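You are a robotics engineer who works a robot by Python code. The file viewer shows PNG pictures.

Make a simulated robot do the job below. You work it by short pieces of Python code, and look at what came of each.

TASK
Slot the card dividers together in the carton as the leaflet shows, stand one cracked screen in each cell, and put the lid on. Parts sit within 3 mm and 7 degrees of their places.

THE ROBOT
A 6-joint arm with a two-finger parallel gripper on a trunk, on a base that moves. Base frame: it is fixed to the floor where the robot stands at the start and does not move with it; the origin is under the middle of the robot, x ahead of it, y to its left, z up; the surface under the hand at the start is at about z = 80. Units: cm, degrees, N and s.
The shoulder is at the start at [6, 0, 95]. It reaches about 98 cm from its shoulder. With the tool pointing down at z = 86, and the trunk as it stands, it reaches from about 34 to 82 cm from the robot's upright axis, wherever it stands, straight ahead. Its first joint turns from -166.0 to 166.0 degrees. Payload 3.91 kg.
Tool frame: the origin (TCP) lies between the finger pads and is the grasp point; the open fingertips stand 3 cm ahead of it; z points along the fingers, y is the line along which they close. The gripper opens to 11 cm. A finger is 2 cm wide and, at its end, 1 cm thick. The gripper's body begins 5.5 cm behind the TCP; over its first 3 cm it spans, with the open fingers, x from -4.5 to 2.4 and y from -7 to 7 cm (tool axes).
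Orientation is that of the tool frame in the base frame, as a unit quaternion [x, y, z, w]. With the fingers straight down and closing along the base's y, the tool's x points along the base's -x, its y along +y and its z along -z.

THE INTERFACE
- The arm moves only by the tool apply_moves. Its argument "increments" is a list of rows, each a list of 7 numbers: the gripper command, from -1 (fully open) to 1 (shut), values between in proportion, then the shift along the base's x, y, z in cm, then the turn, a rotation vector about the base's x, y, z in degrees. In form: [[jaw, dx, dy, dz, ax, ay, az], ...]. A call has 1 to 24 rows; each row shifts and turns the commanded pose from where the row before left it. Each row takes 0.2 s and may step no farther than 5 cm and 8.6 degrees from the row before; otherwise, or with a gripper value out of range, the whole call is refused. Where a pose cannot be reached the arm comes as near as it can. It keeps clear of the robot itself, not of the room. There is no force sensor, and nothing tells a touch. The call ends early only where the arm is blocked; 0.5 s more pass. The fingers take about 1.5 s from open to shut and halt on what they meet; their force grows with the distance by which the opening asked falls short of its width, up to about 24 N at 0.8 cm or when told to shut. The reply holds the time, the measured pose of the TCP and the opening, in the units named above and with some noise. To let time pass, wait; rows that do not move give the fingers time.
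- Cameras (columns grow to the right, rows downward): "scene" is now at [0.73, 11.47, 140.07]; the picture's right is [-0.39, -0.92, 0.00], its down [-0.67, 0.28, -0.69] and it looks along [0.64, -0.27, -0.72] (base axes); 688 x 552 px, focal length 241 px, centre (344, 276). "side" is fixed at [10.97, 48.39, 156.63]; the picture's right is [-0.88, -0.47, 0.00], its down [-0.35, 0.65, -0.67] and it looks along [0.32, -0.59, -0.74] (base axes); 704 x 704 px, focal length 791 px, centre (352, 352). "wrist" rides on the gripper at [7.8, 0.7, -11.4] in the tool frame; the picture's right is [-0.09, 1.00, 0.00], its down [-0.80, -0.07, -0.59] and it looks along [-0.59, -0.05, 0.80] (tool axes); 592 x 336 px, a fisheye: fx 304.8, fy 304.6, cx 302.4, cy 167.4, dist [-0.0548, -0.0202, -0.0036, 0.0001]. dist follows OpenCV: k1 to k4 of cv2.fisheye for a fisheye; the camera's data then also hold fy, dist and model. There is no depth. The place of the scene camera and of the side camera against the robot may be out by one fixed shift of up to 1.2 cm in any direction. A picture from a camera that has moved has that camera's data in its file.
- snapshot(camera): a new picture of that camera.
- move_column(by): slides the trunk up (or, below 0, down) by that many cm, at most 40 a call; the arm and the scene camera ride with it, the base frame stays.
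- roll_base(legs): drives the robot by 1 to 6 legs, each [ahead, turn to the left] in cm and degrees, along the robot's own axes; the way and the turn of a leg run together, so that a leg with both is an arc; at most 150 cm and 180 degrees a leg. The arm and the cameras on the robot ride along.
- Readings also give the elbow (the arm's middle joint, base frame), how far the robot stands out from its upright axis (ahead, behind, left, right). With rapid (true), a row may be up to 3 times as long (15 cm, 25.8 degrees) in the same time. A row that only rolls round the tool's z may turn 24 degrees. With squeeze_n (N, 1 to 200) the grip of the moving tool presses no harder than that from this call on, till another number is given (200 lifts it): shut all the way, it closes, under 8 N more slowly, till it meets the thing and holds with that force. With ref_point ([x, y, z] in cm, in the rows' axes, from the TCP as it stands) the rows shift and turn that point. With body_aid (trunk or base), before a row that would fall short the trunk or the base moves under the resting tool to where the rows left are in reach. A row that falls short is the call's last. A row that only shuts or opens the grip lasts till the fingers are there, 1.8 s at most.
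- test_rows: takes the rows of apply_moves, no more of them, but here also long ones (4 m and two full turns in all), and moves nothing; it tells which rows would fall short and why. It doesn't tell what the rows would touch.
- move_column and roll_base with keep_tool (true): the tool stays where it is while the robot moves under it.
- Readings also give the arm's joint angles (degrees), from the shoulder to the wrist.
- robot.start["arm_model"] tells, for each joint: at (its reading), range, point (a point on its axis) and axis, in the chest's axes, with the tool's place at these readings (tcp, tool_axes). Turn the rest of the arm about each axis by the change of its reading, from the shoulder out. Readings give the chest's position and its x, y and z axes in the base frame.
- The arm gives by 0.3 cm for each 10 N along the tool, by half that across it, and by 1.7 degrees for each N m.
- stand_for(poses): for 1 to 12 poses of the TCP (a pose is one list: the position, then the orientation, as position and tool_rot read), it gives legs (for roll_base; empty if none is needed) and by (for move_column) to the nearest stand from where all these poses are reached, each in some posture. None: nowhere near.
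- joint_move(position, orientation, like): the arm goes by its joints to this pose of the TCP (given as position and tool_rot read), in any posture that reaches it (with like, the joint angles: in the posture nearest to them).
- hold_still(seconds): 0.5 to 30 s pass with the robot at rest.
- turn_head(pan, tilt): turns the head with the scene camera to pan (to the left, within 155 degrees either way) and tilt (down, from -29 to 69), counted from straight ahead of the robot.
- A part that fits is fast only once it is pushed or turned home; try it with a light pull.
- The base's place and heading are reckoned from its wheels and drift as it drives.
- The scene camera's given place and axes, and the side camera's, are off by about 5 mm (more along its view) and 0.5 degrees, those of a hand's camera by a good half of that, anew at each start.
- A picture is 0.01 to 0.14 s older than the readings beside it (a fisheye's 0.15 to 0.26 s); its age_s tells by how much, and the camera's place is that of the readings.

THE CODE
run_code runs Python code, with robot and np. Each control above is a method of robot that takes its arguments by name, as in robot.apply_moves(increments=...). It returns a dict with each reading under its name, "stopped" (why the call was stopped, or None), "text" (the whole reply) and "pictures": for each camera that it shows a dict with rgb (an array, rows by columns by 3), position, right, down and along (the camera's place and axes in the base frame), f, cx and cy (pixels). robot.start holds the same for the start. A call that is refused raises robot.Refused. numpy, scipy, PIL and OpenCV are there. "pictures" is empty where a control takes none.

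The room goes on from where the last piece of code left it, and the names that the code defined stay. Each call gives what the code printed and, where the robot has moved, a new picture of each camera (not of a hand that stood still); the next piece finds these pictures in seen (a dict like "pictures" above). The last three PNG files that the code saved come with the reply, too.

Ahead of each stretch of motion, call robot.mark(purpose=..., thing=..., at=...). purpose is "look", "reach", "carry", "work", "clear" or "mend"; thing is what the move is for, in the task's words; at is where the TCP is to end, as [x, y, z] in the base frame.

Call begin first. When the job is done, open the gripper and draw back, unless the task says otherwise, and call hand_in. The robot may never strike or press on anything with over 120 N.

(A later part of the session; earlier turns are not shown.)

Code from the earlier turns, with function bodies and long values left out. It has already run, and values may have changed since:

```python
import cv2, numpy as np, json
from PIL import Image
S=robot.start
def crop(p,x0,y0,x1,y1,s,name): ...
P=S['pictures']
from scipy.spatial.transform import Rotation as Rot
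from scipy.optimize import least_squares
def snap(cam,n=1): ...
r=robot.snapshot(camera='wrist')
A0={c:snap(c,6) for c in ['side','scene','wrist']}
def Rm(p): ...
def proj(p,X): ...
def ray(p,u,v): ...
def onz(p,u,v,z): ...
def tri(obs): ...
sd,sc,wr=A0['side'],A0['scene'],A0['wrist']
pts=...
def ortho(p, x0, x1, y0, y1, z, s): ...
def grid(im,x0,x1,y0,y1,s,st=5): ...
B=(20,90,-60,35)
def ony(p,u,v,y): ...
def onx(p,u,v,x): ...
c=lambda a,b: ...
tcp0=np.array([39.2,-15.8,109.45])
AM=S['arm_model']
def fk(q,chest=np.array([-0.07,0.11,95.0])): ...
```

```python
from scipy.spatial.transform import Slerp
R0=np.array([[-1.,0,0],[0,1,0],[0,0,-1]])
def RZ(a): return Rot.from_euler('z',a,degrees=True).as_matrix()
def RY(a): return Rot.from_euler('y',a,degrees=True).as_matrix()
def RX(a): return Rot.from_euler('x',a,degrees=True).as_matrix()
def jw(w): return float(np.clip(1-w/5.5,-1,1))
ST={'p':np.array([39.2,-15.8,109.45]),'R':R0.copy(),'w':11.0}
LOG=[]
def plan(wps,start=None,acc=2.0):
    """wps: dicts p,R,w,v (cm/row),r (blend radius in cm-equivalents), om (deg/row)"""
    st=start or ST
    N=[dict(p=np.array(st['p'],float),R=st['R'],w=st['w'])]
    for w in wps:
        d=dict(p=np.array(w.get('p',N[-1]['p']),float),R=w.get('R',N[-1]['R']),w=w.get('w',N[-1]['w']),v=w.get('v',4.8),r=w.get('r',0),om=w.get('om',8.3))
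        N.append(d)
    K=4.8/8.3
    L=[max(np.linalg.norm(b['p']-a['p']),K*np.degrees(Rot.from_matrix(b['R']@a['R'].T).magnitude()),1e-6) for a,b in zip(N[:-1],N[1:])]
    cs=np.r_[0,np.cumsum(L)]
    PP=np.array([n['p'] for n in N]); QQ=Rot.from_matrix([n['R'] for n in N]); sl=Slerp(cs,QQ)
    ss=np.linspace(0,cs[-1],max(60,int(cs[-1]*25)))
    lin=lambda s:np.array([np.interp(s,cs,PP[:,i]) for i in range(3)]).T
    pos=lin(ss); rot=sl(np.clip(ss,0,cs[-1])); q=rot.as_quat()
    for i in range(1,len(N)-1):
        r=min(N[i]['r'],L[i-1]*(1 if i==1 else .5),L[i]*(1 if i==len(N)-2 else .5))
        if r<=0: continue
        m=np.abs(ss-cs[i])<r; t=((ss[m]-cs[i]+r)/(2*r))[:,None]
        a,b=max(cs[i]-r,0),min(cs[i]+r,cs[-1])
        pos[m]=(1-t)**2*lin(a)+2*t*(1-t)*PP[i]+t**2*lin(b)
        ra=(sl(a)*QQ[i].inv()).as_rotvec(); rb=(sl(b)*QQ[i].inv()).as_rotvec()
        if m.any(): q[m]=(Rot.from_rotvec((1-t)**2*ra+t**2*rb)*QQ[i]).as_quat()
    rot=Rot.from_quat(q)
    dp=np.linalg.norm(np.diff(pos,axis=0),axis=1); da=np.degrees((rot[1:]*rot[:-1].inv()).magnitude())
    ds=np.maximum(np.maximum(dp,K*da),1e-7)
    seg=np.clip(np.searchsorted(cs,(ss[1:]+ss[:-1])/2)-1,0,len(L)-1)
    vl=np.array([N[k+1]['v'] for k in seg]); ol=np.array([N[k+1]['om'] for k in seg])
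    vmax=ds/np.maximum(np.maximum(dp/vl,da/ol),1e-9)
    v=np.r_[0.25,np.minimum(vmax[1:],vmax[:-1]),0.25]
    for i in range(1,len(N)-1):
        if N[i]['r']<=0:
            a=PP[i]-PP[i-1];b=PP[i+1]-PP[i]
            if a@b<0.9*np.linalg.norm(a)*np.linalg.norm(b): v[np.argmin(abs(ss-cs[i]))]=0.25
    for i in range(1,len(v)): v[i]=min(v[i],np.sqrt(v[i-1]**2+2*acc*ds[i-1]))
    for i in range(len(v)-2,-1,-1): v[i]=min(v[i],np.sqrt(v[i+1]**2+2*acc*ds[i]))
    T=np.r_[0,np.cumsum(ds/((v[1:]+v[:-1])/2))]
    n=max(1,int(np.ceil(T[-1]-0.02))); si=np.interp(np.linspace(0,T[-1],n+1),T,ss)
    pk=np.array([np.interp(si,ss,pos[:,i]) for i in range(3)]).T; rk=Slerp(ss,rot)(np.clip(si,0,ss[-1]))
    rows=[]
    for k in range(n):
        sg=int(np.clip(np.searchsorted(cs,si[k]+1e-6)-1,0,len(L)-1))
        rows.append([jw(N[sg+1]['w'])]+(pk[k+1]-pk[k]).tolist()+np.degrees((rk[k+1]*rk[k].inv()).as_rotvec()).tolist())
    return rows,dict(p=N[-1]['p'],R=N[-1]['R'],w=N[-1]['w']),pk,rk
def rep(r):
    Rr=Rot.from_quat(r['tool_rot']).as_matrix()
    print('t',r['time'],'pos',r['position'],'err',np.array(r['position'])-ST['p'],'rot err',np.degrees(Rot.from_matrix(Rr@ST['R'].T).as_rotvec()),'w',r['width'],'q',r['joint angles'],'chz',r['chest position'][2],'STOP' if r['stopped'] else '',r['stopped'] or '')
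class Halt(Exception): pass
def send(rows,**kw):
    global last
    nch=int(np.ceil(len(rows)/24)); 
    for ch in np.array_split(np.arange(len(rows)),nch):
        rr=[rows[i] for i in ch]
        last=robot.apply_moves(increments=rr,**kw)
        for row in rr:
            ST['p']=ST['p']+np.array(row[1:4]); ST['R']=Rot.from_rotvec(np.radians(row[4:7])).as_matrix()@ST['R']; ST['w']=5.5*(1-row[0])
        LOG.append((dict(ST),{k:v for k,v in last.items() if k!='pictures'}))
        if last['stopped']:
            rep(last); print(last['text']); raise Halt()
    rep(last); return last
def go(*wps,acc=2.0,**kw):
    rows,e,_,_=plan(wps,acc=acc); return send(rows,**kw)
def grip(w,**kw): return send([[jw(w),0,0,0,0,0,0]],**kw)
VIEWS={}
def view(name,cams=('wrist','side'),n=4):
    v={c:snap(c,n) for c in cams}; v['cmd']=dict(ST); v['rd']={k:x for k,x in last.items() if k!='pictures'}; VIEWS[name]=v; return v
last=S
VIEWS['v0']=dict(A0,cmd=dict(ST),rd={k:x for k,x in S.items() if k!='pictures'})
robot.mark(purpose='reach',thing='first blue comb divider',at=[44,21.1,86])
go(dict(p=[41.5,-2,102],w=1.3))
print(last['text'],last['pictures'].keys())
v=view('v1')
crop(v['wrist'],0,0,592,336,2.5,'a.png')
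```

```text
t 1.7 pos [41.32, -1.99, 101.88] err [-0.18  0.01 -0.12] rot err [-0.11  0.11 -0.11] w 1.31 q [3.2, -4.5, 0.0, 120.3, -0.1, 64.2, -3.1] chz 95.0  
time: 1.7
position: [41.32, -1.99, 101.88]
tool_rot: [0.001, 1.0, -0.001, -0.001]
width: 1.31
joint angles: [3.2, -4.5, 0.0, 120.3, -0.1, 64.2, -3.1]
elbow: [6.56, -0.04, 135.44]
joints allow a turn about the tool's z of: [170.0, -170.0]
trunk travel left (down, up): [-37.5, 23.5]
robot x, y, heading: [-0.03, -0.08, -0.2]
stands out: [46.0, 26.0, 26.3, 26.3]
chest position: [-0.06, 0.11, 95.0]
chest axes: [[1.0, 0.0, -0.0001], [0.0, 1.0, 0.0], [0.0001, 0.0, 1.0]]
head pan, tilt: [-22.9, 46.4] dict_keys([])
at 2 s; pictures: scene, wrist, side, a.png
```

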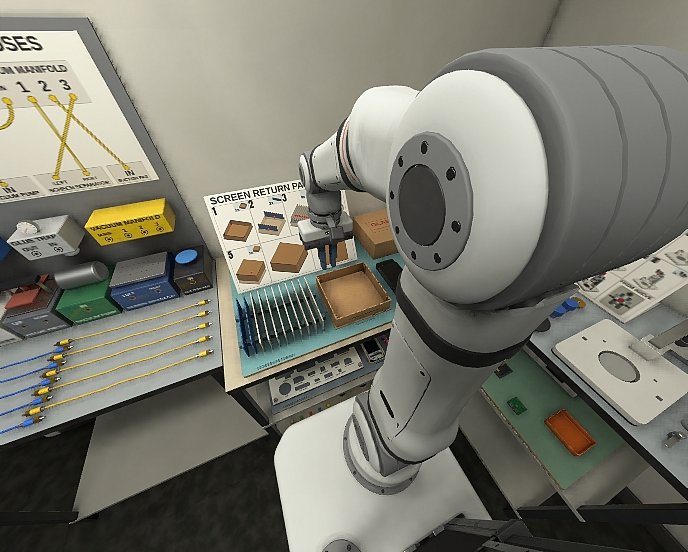

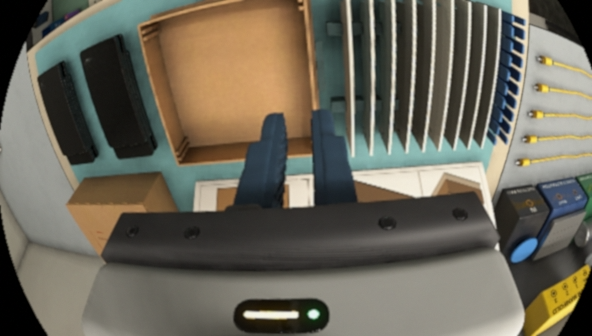

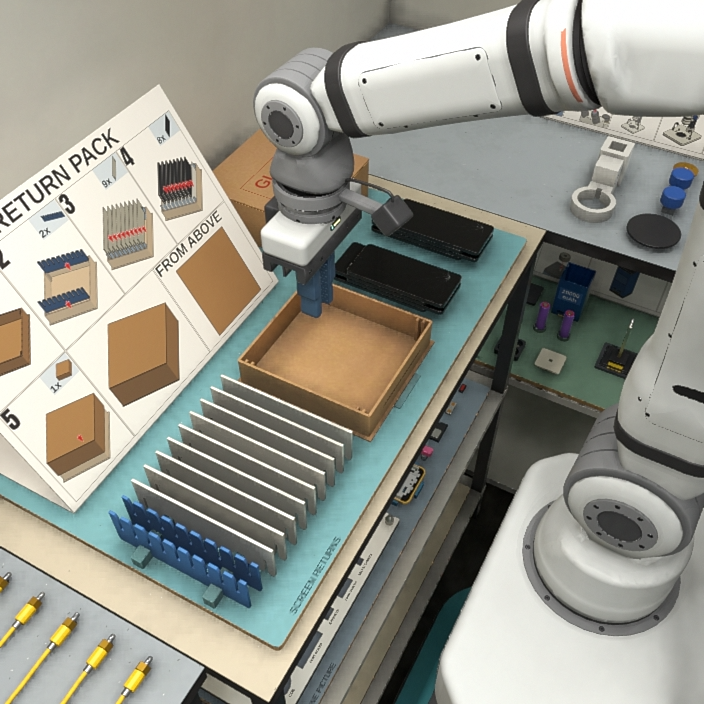

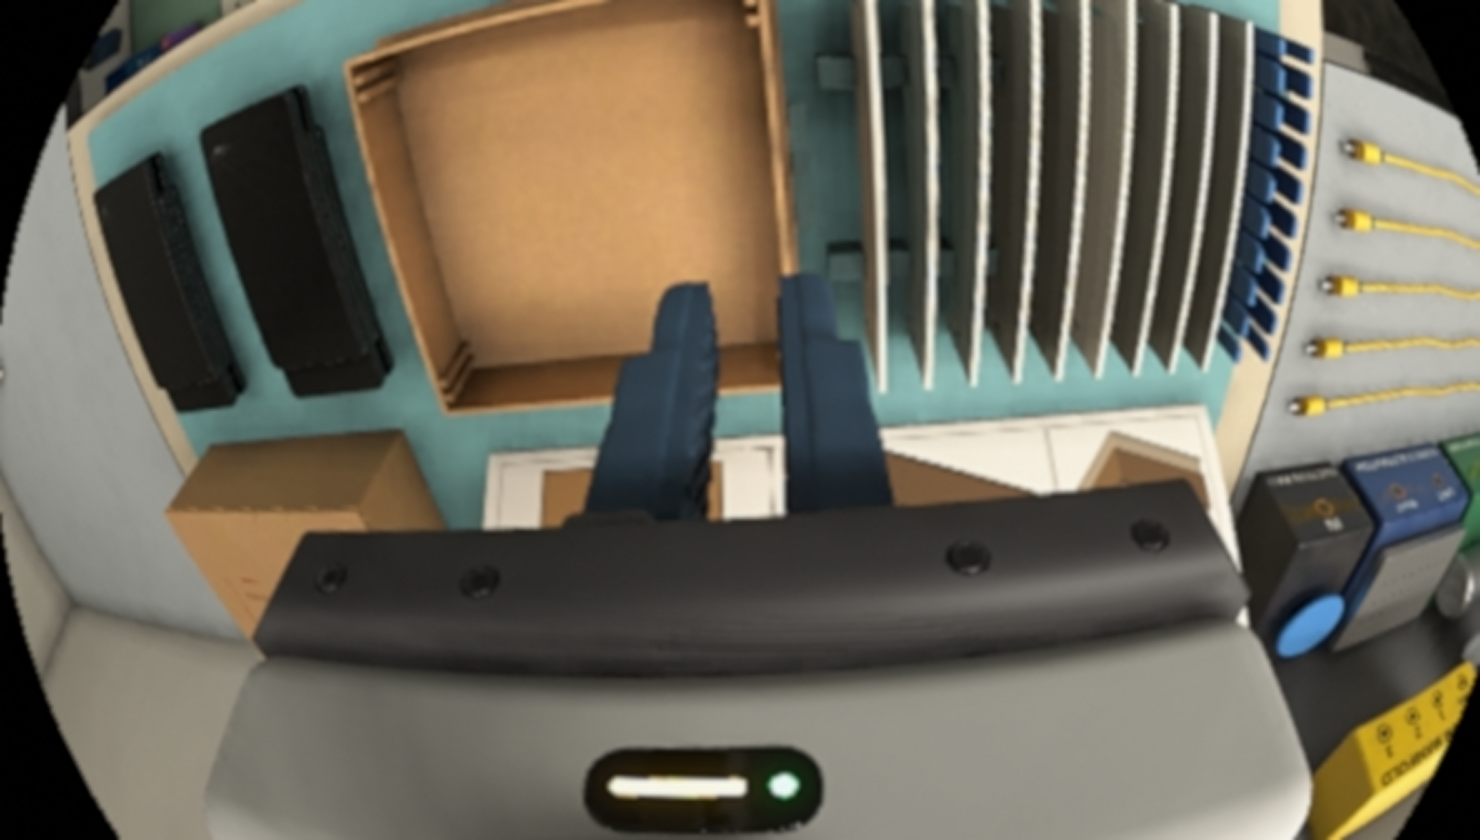

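```python
go(dict(p=[43,12,96]))
v=view('v2')
go(dict(p=[44,22.2,90.5]))
v=view('v3')
for k in VIEWS:
    v=VIEWS[k]; Rr=Rot.from_quat(v['rd']['tool_rot']).as_matrix(); w=v['wrist']
    print(k,np.round(Rr.T@(w['position']-v['rd']['position']),3).tolist(), np.round(Rot.from_matrix(Rr.T@Rm(w).T).as_rotvec(degrees=True),3).tolist(), np.round(v['cmd']['R'].T@(w['position']-v['cmd']['p']),3).tolist(), np.round(Rot.from_matrix(v['cmd']['R'].T@Rm(w).T).as_rotvec(degrees=True),3).tolist())
crop(VIEWS['v2']['wrist'],0,0,592,336,2.5,'a.png')
crop(VIEWS['v3']['wrist'],0,0,592,336,2.5,'b.png')
```

```text
t 3.4 pos [42.95, 11.92, 96.1] err [-0.05 -0.08  0.1 ] rot err [-0.11  0.11 -0.11] w 1.31 q [-18.0, 3.7, 0.0, 121.3, -0.1, 55.0, 18.1] chz 95.01  
t 4.9 pos [44.0, 22.14, 90.59] err [ 0.   -0.06  0.09] rot err [ 0.    0.11 -0.11] w 1.31 q [-30.3, 14.7, 0.0, 116.8, -0.1, 48.5, 30.4] chz 95.0  
v0 [7.883, 0.67, -11.474] [-27.696, -30.279, 91.45] [7.84, 0.68, -11.45] [-27.602, -30.192, 91.469]
v1 [7.634, 0.662, -11.486] [-27.767, -30.125, 91.455] [7.79, 0.71, -11.38] [-27.564, -30.163, 91.546]
v2 [7.974, 0.681, -11.345] [-27.683, -30.144, 91.463] [8.0, 0.64, -11.46] [-27.481, -30.182, 91.554]
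v3 [7.794, 0.664, -11.254] [-27.538, -30.379, 91.422] [7.77, 0.62, -11.36] [-27.422, -30.328, 91.55]
at 5 s; pictures: scene, wrist, side, a.png, b.png
```

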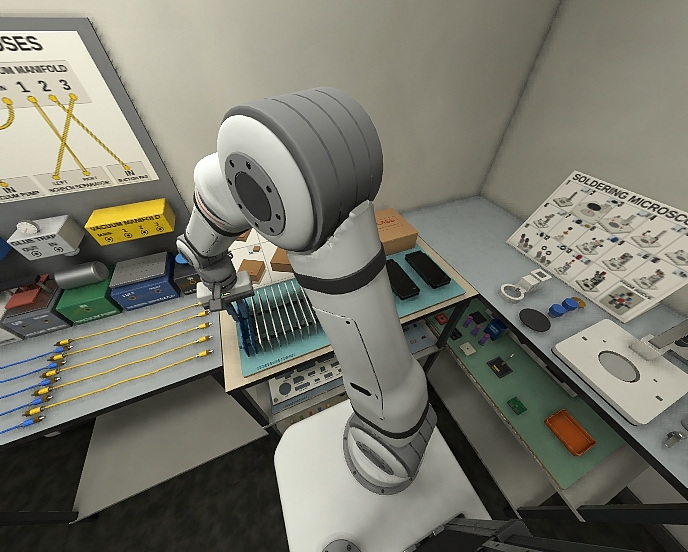

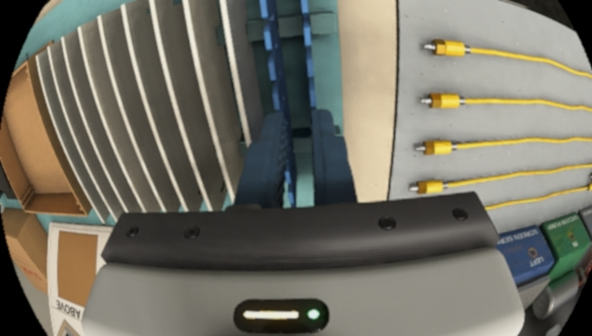

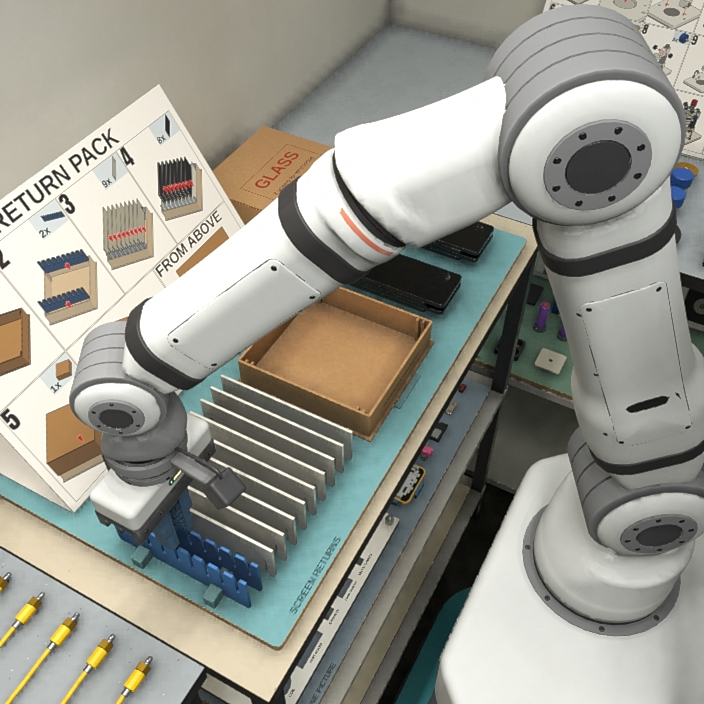

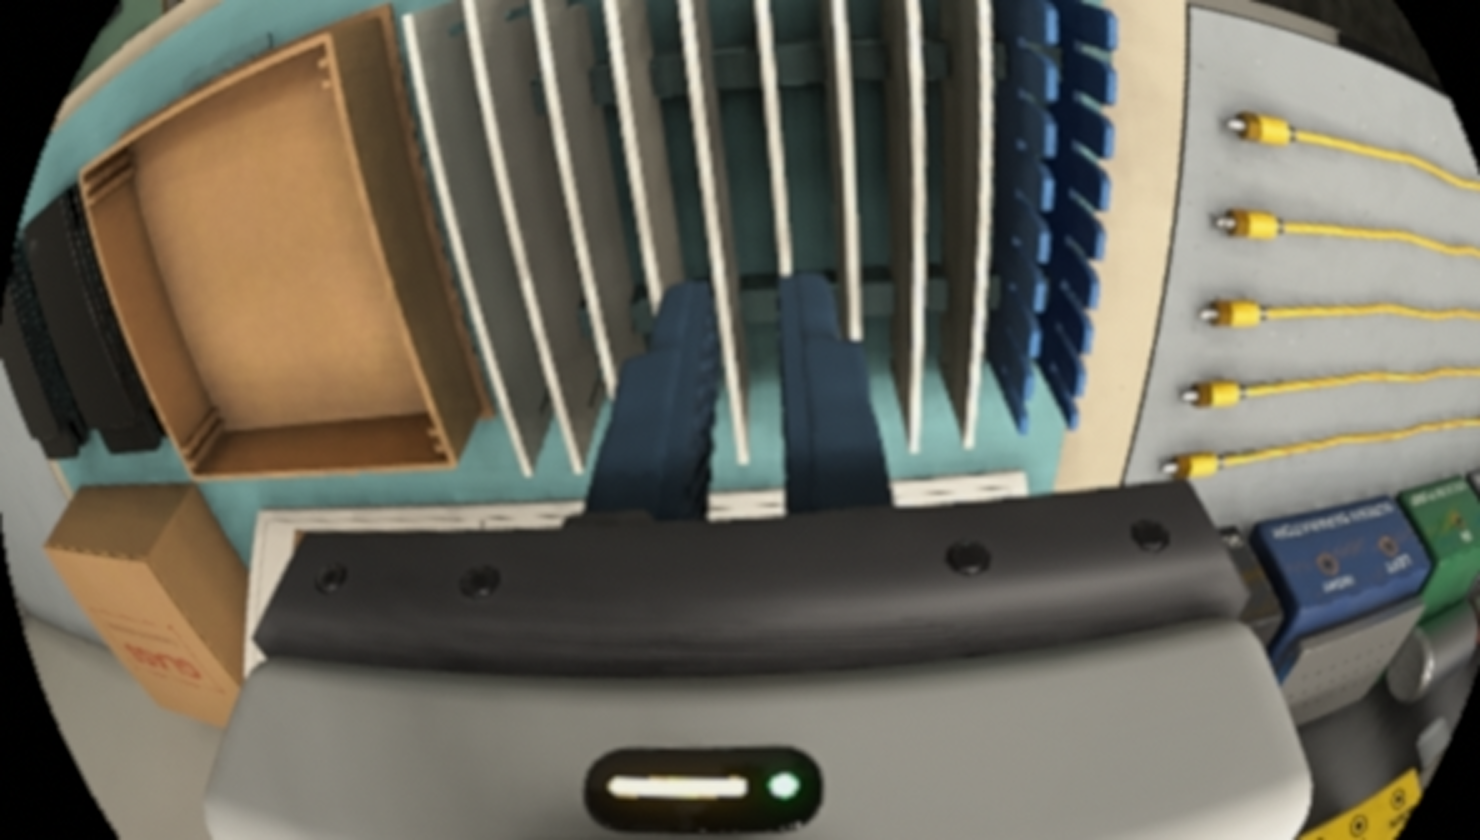

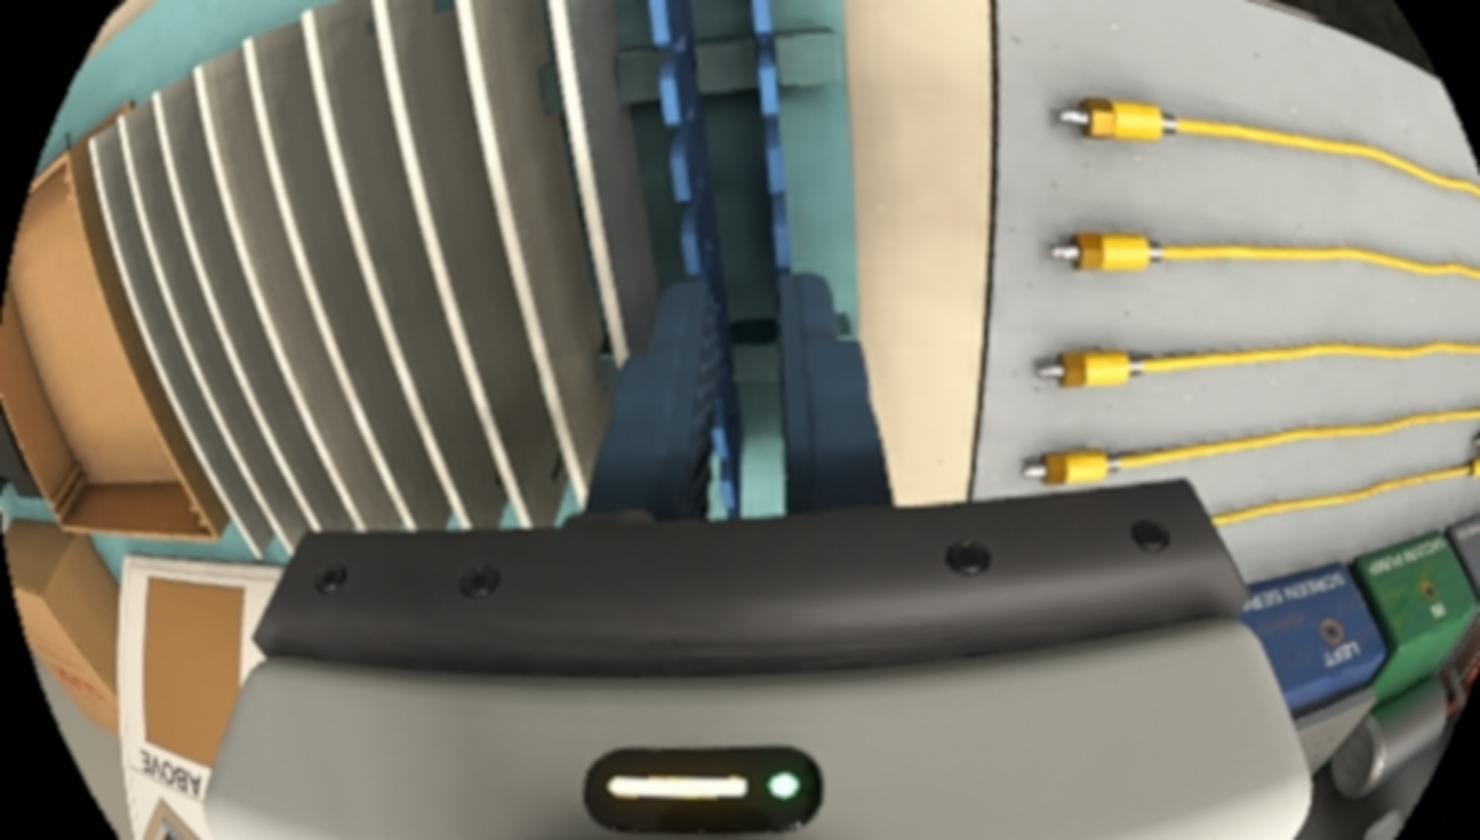

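```python
from scipy.ndimage import map_coordinates, gaussian_filter1d
M_T=np.array([7.83,0.665,-11.41]); M_R=Rot.from_rotvec([-27.55,-30.21,91.5],degrees=True).as_matrix()
PAR=dict(wtx=0,wty=0,wtz=0,wrx=0,wry=0,wrz=0, stx=0,sty=0,stz=0,srx=0,sry=0,srz=0, htx=0,hty=0,htz=0,hrx=0,hry=0,hrz=0)
SIG={}
for k in 'xyz': SIG['wt'+k]=0.3; SIG['wr'+k]=0.4; SIG['st'+k]=1.0; SIG['sr'+k]=0.5; SIG['ht'+k]=1.0; SIG['hr'+k]=0.5
def cam(vn,c,Q=None):
    Q=Q or PAR; v=VIEWS[vn]; p=dict(v[c])
    if c=='wrist':
        dp=np.array([Q.get(vn+'_t'+k,0) for k in 'xyz']); dr=np.array([Q.get(vn+'_r'+k,0) for k in 'xyz'])
        Rt=Rot.from_rotvec(dr,degrees=True).as_matrix()@v['cmd']['R']; pt=v['cmd']['p']+dp
        Rc=Rt@Rot.from_rotvec([Q['wr'+k] for k in 'xyz'],degrees=True).as_matrix()@M_R
        p['position']=pt+Rt@(M_T+np.array([Q['wt'+k] for k in 'xyz'])); p['Rt']=Rt; p['pt']=pt
    else:
        a='s' if c=='side' else 'h'; b=A0[c]
        U,_,Vt=np.linalg.svd(Rm(b).T)
        Rc=Rot.from_rotvec([Q[a+'r'+k] for k in 'xyz'],degrees=True).as_matrix()@(U@Vt)
        p['position']=b['position']+np.array([Q[a+'t'+k] for k in 'xyz'])
    p['right'],p['down'],p['along']=Rc.T
    return p
def addview(vn):
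    for k in 'xyz':
        PAR.setdefault(vn+'_t'+k,0); SIG[vn+'_t'+k]=0.035; PAR.setdefault(vn+'_r'+k,0); SIG[vn+'_r'+k]=0.06
for vn in VIEWS: addview(vn)
# manual points (enlarged-picture coords -> pixel index coords)
W=lambda a,b:(a/2.5-0.5,b/2.5-0.5)
W0=lambda a,b:(90+a/3-0.5,b/3-0.5)
SB=lambda a,b:(80+a/3-0.5,260+b/3-0.5)
SA=lambda a,b:(200+a/4-0.5,100+b/4-0.5)
SC=lambda a,b:(90+a/6-0.5,440+b/6-0.5)
PTS={'cFR':[('v0','side',SB(694,52)),('v0','wrist',W0(610,416)),('v1','wrist',W(449,409)),('v2','wrist',W(194,476))],
'cNR':[('v0','side',SB(1053,187)),('v0','wrist',W0(560,20)),('v1','wrist',W(350,66)),('v2','wrist',W(84,175))],
'cNL':[('v0','side',SB(868,467)),('v0','wrist',W0(987,20)),('v2','wrist',W(326,38)),('v3','wrist',W(68,156))],
'cFL':[('v0','side',SB(478,299)),('v2','wrist',W(452,465)),('v3','wrist',W(216,535))],
'd1F':[('v0','side',SB(425,347)),('v0','wrist',W0(1049,390)),('v1','wrist',W(882,391)),('v2','wrist',W(529,475)),('v3','wrist',W(259,556))],
'd1N':[('v0','side',SB(816,515)),('v0','wrist',W0(1080,37)),('v2','wrist',W(407,16)),('v3','wrist',W(93,141))],
'd5F':[('v0','side',SB(297,495)),('v0','wrist',W0(1184,395)),('v1','wrist',W(1059,379)),('v2','wrist',W(743,463))],
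'd5N':[('v0','side',SB(704,684)),('v0','wrist',W0(1228,62)),('v3','wrist',W(247,41))],
'd9F':[('v0','side',SC(250,238)),('v0','wrist',W0(1295,392)),('v1','wrist',W(1205,371)),('v2','wrist',W(968,447))],
'd9N':[('v0','side',SC(1097,668)),('v0','wrist',W0(1338,97)),('v1','wrist',W(1249,24))],
'leafR':[('v0','side',SB(594,63)),('v0','wrist',W0(610,474)),('v1','wrist',W(490,453)),('v2','wrist',W(257,511)),('v3','wrist',W(123,557))],
'leafL':[('v0','side',(222/3-.5,80+1298/3-.5)),('v0','wrist',W0(1280,434)),('v1','wrist',W(1203,405)),('v2','wrist',W(1024,472))],
'lidTL':[('v0','side',SA(435,503)),('v0','wrist',W0(487,530)),('v1','wrist',W(361,513)),('v2','wrist',W(147,561))],
'lidBL':[('v0','side',SA(440,658)),('v0','wrist',W0(503,450)),('v1','wrist',W(401,431)),('v2','wrist',W(193,486))],
'lidTR':[('v1','wrist',W(167,513)),('v2','wrist',W(46,546)),('v3','side',(0,0))][:2],
}
for k,o in PTS.items():
    X,_=tri([(cam(a,b),*uv) for a,b,uv in o])
    for i,c_ in enumerate('xyz'): PAR[k+c_]=X[i]
g3=lambda Q,k:np.array([Q[k+c] for c in 'xyz'])
LINES={}  # name -> function(Q)->(A,B) ; frame 'tool' if name starts with T
EOBS=[]
def rays_cam(p,uv):
    uv=np.atleast_2d(uv)
    if 'dist' in p:
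        a=(uv[:,0]-p['cx'])/p['f']; b=(uv[:,1]-p['cy'])/p['fy']; td=np.hypot(a,b); k=p['dist']; th=td.copy()
        for i in range(30): th=td/(1+k[0]*th**2+k[1]*th**4+k[2]*th**6+k[3]*th**8)
        return np.c_[a/td*np.sin(th),b/td*np.sin(th),np.cos(th)]
    d=np.c_[(uv[:,0]-p['cx'])/p['f'],(uv[:,1]-p['cy'])/p['f'],np.ones(len(uv))]; return d/np.linalg.norm(d,axis=1)[:,None]
PSIG=0.8
def resid(Q,detail=False):
    C={}; out=[]; det={}
    def gc(a,b):
        key=(a if b=='wrist' else 'v0',b)
        if key not in C: C[key]=cam(*key,Q)
        return C[key]
    for k,o in PTS.items():
        for a,b,uv in o:
            e=proj(gc(a,b),g3(Q,k))[0]-uv; out.append(e/PSIG); det[(k,a,b)]=e
    for ob in EOBS:
        p=gc(ob['v'],ob['c']); A,B=LINES[ob['l']](Q) if not ob.get('tool') else ob['tool'](Q,gc(ob['v'],'wrist'))
        n=np.cross(A-p['position'],B-p['position']); n/=np.linalg.norm(n)
        e=ob['rays']@(Rm(p)@n)*p['f']; out.append(e/ob['sig']); det[(ob['l'],ob['v'],ob['c'])]=e
    return det if detail else np.concatenate(out)
MU={}
def solve(keys=None):
    keys=keys or list(PAR); x0=np.array([PAR[k] for k in keys],float)
    def f(x):
        Q=dict(PAR); Q.update(zip(keys,x))
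        return np.r_[resid(Q),[(Q[k]-MU.get(k,0))/SIG[k] for k in keys if k in SIG]]
    s=least_squares(f,x0,loss='soft_l1',f_scale=1.5,x_scale=0.1,diff_step=None)
    PAR.update(zip(keys,s.x)); cov=np.linalg.pinv(s.jac.T@s.jac); return dict(zip(keys,np.sqrt(np.diag(cov))))
sg=solve()
for k in ['wt','wr','st','sr']+list(PTS): print(k,g3(PAR,k),g3(sg,k))
print({k:v for k,v in resid(PAR,True).items() if np.abs(v).max()>0.8})
```

```text
wt [-0.04  0.02  0.  ] [0.29 0.29 0.29]
wr [0.08 0.05 0.22] [0.16 0.3  0.18]
st [-0.45 -0.22  0.02] [0.48 0.41 0.49]
sr [-0.06 -0.12  0.02] [0.23 0.32 0.2 ]
cFR [ 52.6  -18.45  85.  ] [0.38 0.33 0.36]
cNR [ 34.98 -18.55  84.75] [0.36 0.32 0.34]
cNL [34.95 -1.46 85.01] [0.34 0.32 0.31]
cFL [52.86 -1.7  84.88] [0.39 0.38 0.42]
d1F [52.5   2.29 86.25] [0.34 0.32 0.32]
d1N [35.2   2.33 86.26] [0.33 0.31 0.31]
d5F [52.61 10.51 86.25] [0.34 0.31 0.34]
d5N [35.18 10.52 86.31] [0.32 0.31 0.31]
d9F [52.57 18.72 86.38] [0.34 0.31 0.34]
d9N [35.26 18.74 86.3 ] [0.32 0.31 0.33]
leafR [ 58.36 -19.13  81.35] [0.4  0.34 0.38]
leafL [58.39 22.97 81.54] [0.36 0.32 0.37]
lidTL [ 56.44 -24.52  87.98] [0.39 0.34 0.38]
lidBL [ 56.53 -24.66  80.94] [0.41 0.36 0.41]
lidTR [ 56.93 -43.29  87.38] [0.72 1.21 0.73]
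{('cNR', 'v0', 'wrist'): array([0.12, 3.06]), ('cFL', 'v3', 'wrist'): array([0.39, 0.94]), ('d1F', 'v0', 'wrist'): array([0.15, 2.89]), ('lidTL', 'v0', 'side'): array([-0.92,  0.25]), ('lidTL', 'v1', 'wrist'): array([-0.92, -0.66])}
at 5 s; pictures: none, as the robot has not moved
```

```python
def overlay(p,segs,box,s,name=None,col=(255,0,0),gam=1.0,pts=()):
    x0,y0,x1,y1=box; im=p.get('f32',p['rgb'].astype(np.float32))[y0:y1,x0:x1]
    im=255*(np.clip(im,0,255)/255)**gam
    im=np.clip(cv2.resize(im.astype(np.float32),None,fx=s,fy=s,interpolation=cv2.INTER_CUBIC),0,255).astype(np.uint8).copy()
    for sg_ in segs:
        A,B=np.array(sg_[0],float),np.array(sg_[1],float); c=sg_[2] if len(sg_)>2 else col
        uv=proj(p,A+(B-A)*np.linspace(0,1,25)[:,None]); q=((uv-[x0,y0]+0.5)*s-0.5)
        if np.abs(q).max()<2e4: cv2.polylines(im,[np.round(q*16).astype(np.int32)],False,c,1,cv2.LINE_AA,4)
    for X in pts:
        q=(proj(p,X)[0]-[x0,y0]+0.5)*s-0.5; cv2.circle(im,tuple(np.round(q).astype(int).tolist()),3,(255,255,0),1)
    if name: Image.fromarray(im).save(name)
    return im
def boxsegs(lo,hi,R=np.eye(3),t=np.zeros(3),col=None):
    out=[]
    for ax in range(3):
        o=[i for i in range(3) if i!=ax]
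        for a in (lo,hi):
            for b in (lo,hi):
                A=np.zeros(3);A[o[0]]=a[o[0]];A[o[1]]=b[o[1]];B=A.copy();A[ax]=lo[ax];B[ax]=hi[ax]
                out.append((R@A+t,R@B+t)+((col,) if col else ()))
    return out
def fingers(p,w):
    return boxsegs([-1,w/2,0],[1,w/2+1,3],p['Rt'],p['pt'])+boxsegs([-1,-w/2-1,0],[1,-w/2,3],p['Rt'],p['pt'])+boxsegs([-1,w/2,-5],[1,w/2+1.3,0],p['Rt'],p['pt'])+boxsegs([-1,-w/2-1.3,-5],[1,-w/2,0],p['Rt'],p['pt'])+boxsegs([2.39,-5.45,-7.5],[2.4,5.45,-5.5],p['Rt'],p['pt'])
p=cam('v1','wrist'); overlay(p,fingers(p,1.3),(220,95,380,225),8,'a.png',gam=0.6)
p=cam('v0','wrist'); a=overlay(p,fingers(p,11),(100,100,220,250),6,gam=0.6); b=overlay(p,fingers(p,11),(385,85,505,235),6,gam=0.6); Image.fromarray(np.hstack([a,b])).save('b.png')
a=overlay(cam('v0','side'),fingers(cam('v0','wrist'),11),(345,90,465,230),6,gam=0.8);b=overlay(cam('v1','side'),fingers(cam('v1','wrist'),1.3),(250,190,370,330),6,gam=0.8); Image.fromarray(np.hstack([a,b])).save('c.png')
```

```text
at 5 s; pictures: a.png, b.png, c.png
```

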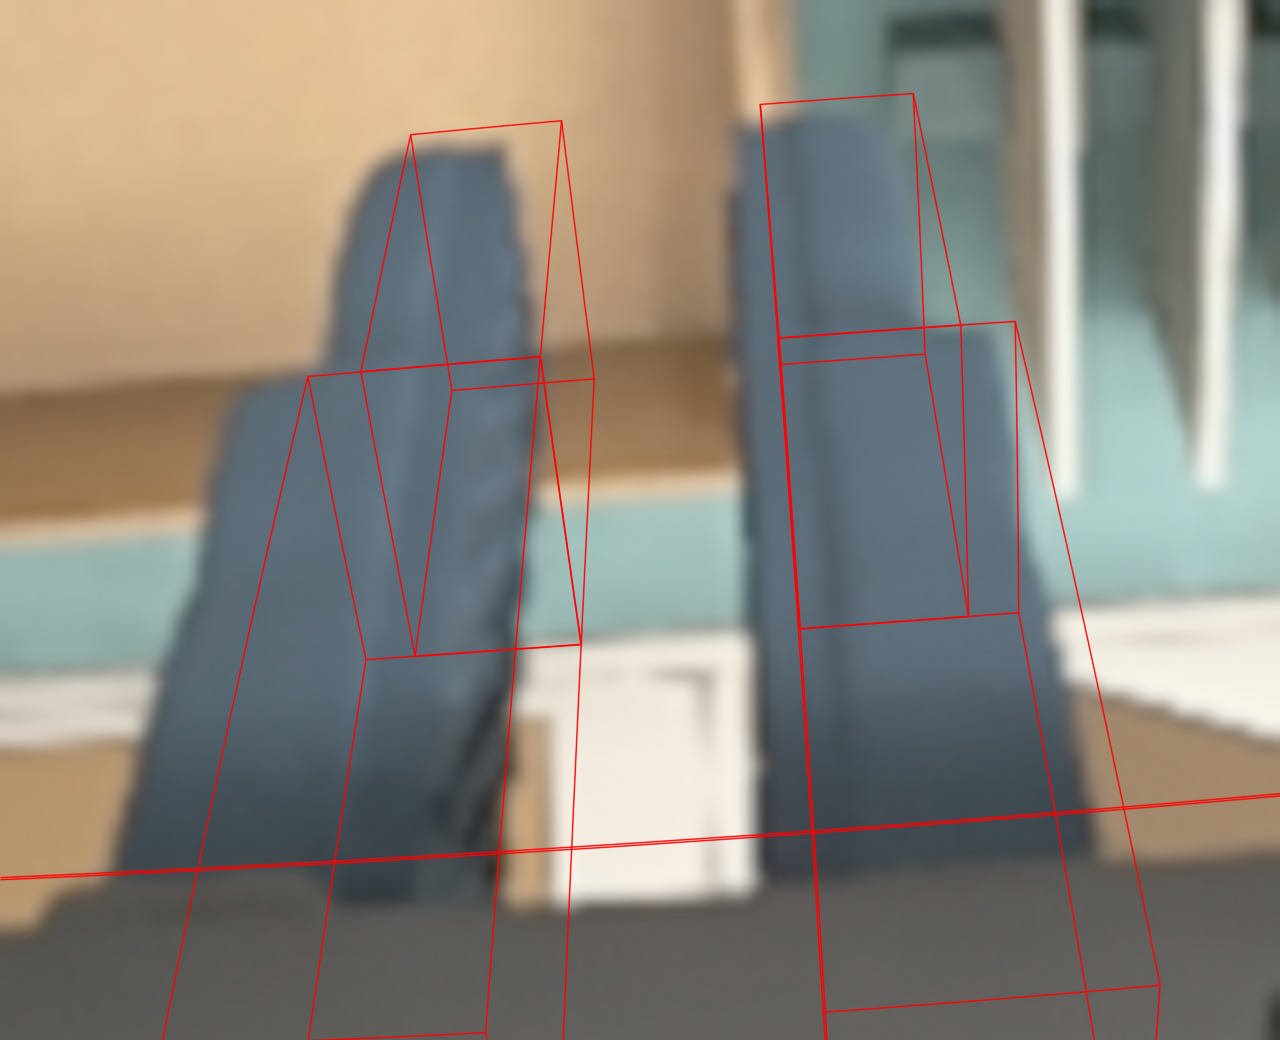

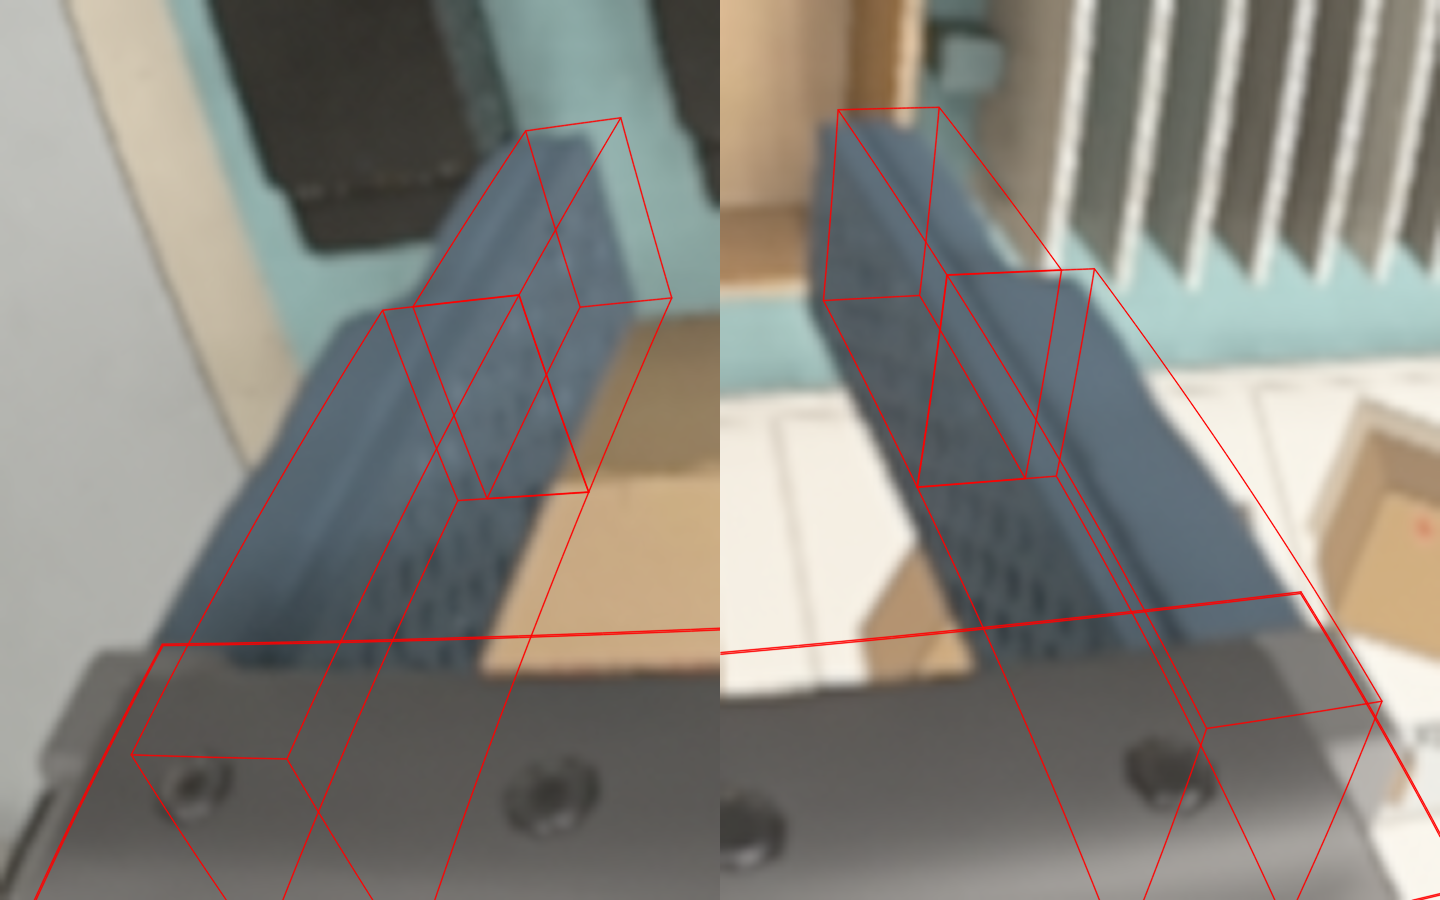

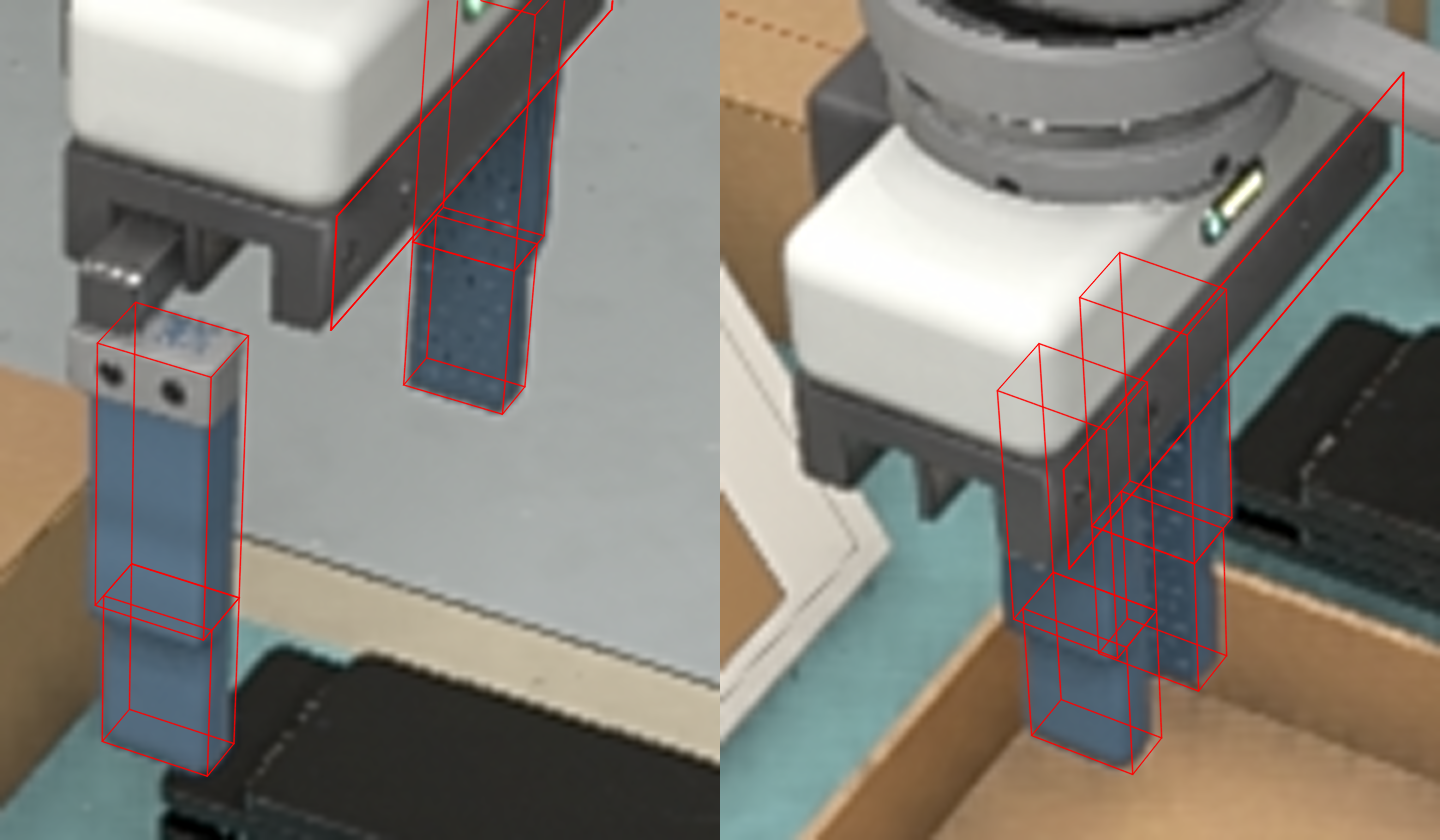

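```python
TP=[]  # tool points: (view, cam, fn(Q)->tool xyz, uv, sig)
PAR.update(px=0.95,pz=2.95,pg=0.1,sx=2.3,sz=-6.5,sy1=2.1,sy2=4.6,hz=-5.6,hy=5.45)
MU.update(px=0.95,pz=2.95,pg=0.1,sx=2.35,sz=-6.5,hz=-5.6); SIG.update(px=0.06,pz=0.06,pg=0.15,sx=0.1,sz=0.5,hz=0.15)
E8=lambda a,b:(220+a/8-.5,95+b/8-.5); E6a=lambda a,b:(100+a/6-.5,100+b/6-.5); E6b=lambda a,b:(385+(a-720)/6-.5,85+b/6-.5)
def padpt(sx,sy,w): return lambda Q:np.array([sx*Q['px'],sy*(w/2+Q['pg']),Q['pz']])
TP+= [('v1','wrist',padpt(1,-1,1.3),E8(504,146),.5),('v1','wrist',padpt(1,1,1.3),E8(734,125),.7),
      ('v0','wrist',padpt(1,-1,11),E6a(587,134),.5),('v0','wrist',padpt(1,1,11),E6b(820,124),.5),
      ('v0','wrist',padpt(-1,-1,11),E6a(637,314),.5),('v0','wrist',padpt(-1,1,11),E6b(807,311),.5)]
for s_,k,uv in [(-1,'sy2',W(331,579)),(-1,'sy1',W(480,581)),(1,'sy1',W(968,558)),(1,'sy2',W(1150,536))]:
    TP.append(('v1','wrist',(lambda s_,k:lambda Q:np.array([Q['sx'],s_*Q[k],Q['sz']]))(s_,k),uv,.5))
for s_,uv in [(-1,W(303,533)),(1,W(1189,479))]:
    TP.append(('v1','wrist',(lambda s_:lambda Q:np.array([Q['sx'],s_*Q['hy'],Q['hz']]))(s_),uv,.7))
resid0=resid
def resid(Q,detail=False):
    r=resid0(Q,detail); ex=[]
    for i,(a,b,fn,uv,sg_) in enumerate(TP):
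        w=cam(a,'wrist',Q); p=w if b=='wrist' else cam('v0',b,Q)
        e=proj(p,w['Rt']@fn(Q)+w['pt'])[0]-uv
        if detail: r[('TP',i)]=e
        else: ex.append(e/sg_)
    return r if detail else np.r_[r,np.concatenate(ex)]
PTS['cNR']=[o for o in PTS['cNR'] if o[:2]!=('v0','wrist')]; PTS['d1F']=[o for o in PTS['d1F'] if o[:2]!=('v0','wrist')]
sg=solve()
for k in ['wt','wr','st','sr']+list(PTS): print(k,g3(PAR,k),g3(sg,k))
print({k:round(PAR[k],2) for k in ['px','pz','pg','sx','sz','sy1','sy2','hz','hy']})
print({k:v for k,v in resid(PAR,True).items() if np.abs(v).max()>0.6})
def gmask(p,w):
    m=np.ones(p['rgb'].shape[:2],np.uint8)
    if 'dist' not in p: return m
    for s_ in (1,-1):
        for lo,hi in [([-1.15,w/2-.1,0],[1.15,w/2+1.15,3.15]),([-1.15,w/2-.1,-6],[1.15,w/2+1.5,.2])]:
            X=np.array([[a,s_*b,c] for a in (lo[0],hi[0]) for b in (lo[1],hi[1]) for c in np.linspace(lo[2],hi[2],5)])
            cv2.fillConvexPoly(m,cv2.convexHull(np.round(proj(p,X@p['Rt'].T+p['pt'])).astype(np.int32)),0)
    cv2.fillPoly(m,[np.array([[117,209],[300,201],[479,187],[505,238],[535,336],[70,336],[97,256]],np.int32)],0)
    yy,xx=np.mgrid[:336,:592]; m[np.hypot(xx-302,yy-167)>292]=0
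    m[:3]=0
    return m
def meas(p,A,B,kind='ridge',n=24,win=2.5,wid=None,mask=None,t0=0.04,t1=0.96,ch=None,minc=6,gray=None):
    """returns image points. kind ridge: centre of a bright band of half width wid px; '+'/'-' step edges, '0' either"""
    im=p.get('f32',p['rgb'].astype(np.float32)); g=gray if gray is not None else (im[...,1] if ch is None else im@np.array(ch,np.float32))
    A=np.array(A,float);B=np.array(B,float); out=[];ws=[]
    for t in np.linspace(t0,t1,n):
        X=A+(B-A)*t; uv=proj(p,X)[0]; d=proj(p,X+(B-A)*1e-3)[0]-uv; d/=np.linalg.norm(d); nn=np.array([-d[1],d[0]])
        hw=0 if wid is None else abs((proj(p,X+np.array(wid)/2)[0]-uv)@nn)
        s=np.arange(-win-hw-1.5,win+hw+1.5+1e-6,0.125); al=np.array([-1.5,-.75,0,.75,1.5])
        U=uv[None,None]+s[None,:,None]*nn+al[:,None,None]*d
        if U[...,0].min()<1 or U[...,1].min()<1 or U[...,0].max()>g.shape[1]-2 or U[...,1].max()>g.shape[0]-2: continue
        if mask is not None and mask[np.round(U[...,1]).astype(int),np.round(U[...,0]).astype(int)].min()==0: continue
        x0,y0=np.maximum(np.floor(U.reshape(-1,2).min(0)).astype(int)-4,0); x1,y1=np.ceil(U.reshape(-1,2).max(0)).astype(int)+5
        pr=map_coordinates(g[y0:y1,x0:x1],[U[...,1]-y0,U[...,0]-x0],order=3,mode='nearest').mean(0); gr=gaussian_filter1d(pr,3,order=1,mode='nearest')*8
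        def pk(y,c,w_):
            idx=np.where(abs(s-c)<=w_)[0]; i=idx[np.argmax(y[idx])]
            if i in (idx[0],idx[-1]) or y[i]<minc: return None
            return s[i]+0.125*0.5*(y[i-1]-y[i+1])/(y[i-1]-2*y[i]+y[i+1])
        if kind=='ridge':
            a=pk(gr,-max(hw,.8),win);b=pk(-gr,max(hw,.8),win)
            if a is None or b is None or b<a: continue
            c=(a+b)/2; ws.append((b-a)/max(2*hw,1e-6))
        else:
            c=pk({'+':gr,'-':-gr,'0':abs(gr)}[kind],0,win)
            if c is None: continue
        out.append(uv+c*nn)
    return np.array(out).reshape(-1,2),np.array(ws)
def addobs(l,vn,c,sig=0.5,**kw):
    p=cam(vn,c); A,B=LINES[l](PAR)
    mk=kw.pop('mask',None)
    if mk is None: mk=gmask(p,VIEWS[vn]['cmd']['w'])
    uv,ws=meas(p,A,B,mask=mk,**kw)
    EOBS[:]=[o for o in EOBS if (o['l'],o['v'],o['c'])!=(l,vn,c)]
    if len(uv)>=3: EOBS.append(dict(l=l,v=vn,c=c,uv=uv,rays=rays_cam(p,uv),sig=sig))
    return len(uv),(round(float(np.median(ws)),2) if len(ws) else None)
y1,y9=(PAR['d1Fy']+PAR['d1Ny'])/2,(PAR['d9Fy']+PAR['d9Ny'])/2
PAR['dz']=PAR['d5Nz']
for i in range(1,10):
    PAR['D%da'%i]=PAR['D%db'%i]=y1+(y9-y1)*(i-1)/8
    LINES['D%d'%i]=(lambda i:lambda Q:(np.array([35.3,Q['D%da'%i],Q['dz']]),np.array([52.5,Q['D%db'%i],Q['dz']])))(i)
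PAR.update(Cx=(PAR['cFRx']+PAR['cNLx'])/2,Cy=(PAR['cFRy']+PAR['cNLy'])/2,Ca=0,CLx=17.7,CLy=17.0,Cz=PAR['cNLz'])
def cpt(Q,a,b,z=None): return RZ(Q['Ca'])@np.array([a,b,0])+[Q['Cx'],Q['Cy'],Q['Cz'] if z is None else z]
for nme,(a,b,c_,d) in dict(CN=(-1,-1,-1,1),CF=(1,-1,1,1),CR=(-1,-1,1,-1),CL=(-1,1,1,1)).items():
    LINES[nme]=(lambda a,b,c_,d:lambda Q:(cpt(Q,a*Q['CLx']/2,b*Q['CLy']/2),cpt(Q,c_*Q['CLx']/2,d*Q['CLy']/2)))(a,b,c_,d)
segs=[f(PAR) for f in LINES.values()]
overlay(cam('v0','side'),segs,(100,260,450,620),3.5,'a.png'); overlay(cam('v2','wrist'),segs,(0,0,450,220),3.3,'b.png')
```

```text
wt [ 0.08  0.29 -0.02] [0.07 0.03 0.09]
wr [0.11 0.03 0.13] [0.09 0.21 0.1 ]
st [-0.63 -0.01 -0.02] [0.39 0.31 0.44]
sr [-0.08 -0.14  0.12] [0.21 0.29 0.15]
cFR [ 52.53 -18.17  85.03] [0.15 0.13 0.2 ]
cNR [ 34.97 -18.32  84.75] [0.11 0.23 0.3 ]
cNL [34.86 -1.2  85.04] [0.08 0.08 0.14]
cFL [52.76 -1.41 84.92] [0.21 0.23 0.29]
d1F [52.43  2.58 86.29] [0.12 0.08 0.16]
d1N [35.1   2.59 86.28] [0.08 0.08 0.14]
d5F [52.48 10.79 86.29] [0.13 0.07 0.17]
d5N [35.07 10.77 86.33] [0.08 0.09 0.14]
d9F [52.43 19.   86.42] [0.13 0.08 0.17]
d9N [35.12 18.99 86.32] [0.1  0.09 0.17]
leafR [ 58.29 -18.83  81.38] [0.17 0.15 0.22]
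leafL [58.23 23.26 81.57] [0.17 0.1  0.2 ]
lidTL [ 56.38 -24.23  88.  ] [0.18 0.16 0.22]
lidBL [ 56.47 -24.37  80.97] [0.19 0.18 0.26]
lidTR [ 56.9  -43.    87.43] [0.61 1.18 0.65]
{'px': np.float64(0.99), 'pz': np.float64(2.95), 'pg': np.float64(0.11), 'sx': np.float64(2.32), 'sz': np.float64(-6.4), 'sy1': np.float64(2.54), 'sy2': np.float64(4.62), 'hz': np.float64(-5.61), 'hy': np.float64(5.51)}
{('cFL', 'v3', 'wrist'): array([0.35, 0.87]), ('d5N', 'v0', 'wrist'): array([-0.05,  0.8 ]), ('d9F', 'v0', 'wrist'): array([-0.01,  0.62]), ('leafR', 'v0', 'side'): array([ 0.68, -0.18]), ('leafR', 'v1', 'wrist'): array([-0.36,  0.75]), ('lidTL', 'v0', 'side'): array([-0.81,  0.26]), ('lidTL', 'v1', 'wrist'): array([-0.91, -0.76])}
at 5 s; pictures: a.png, b.png
```

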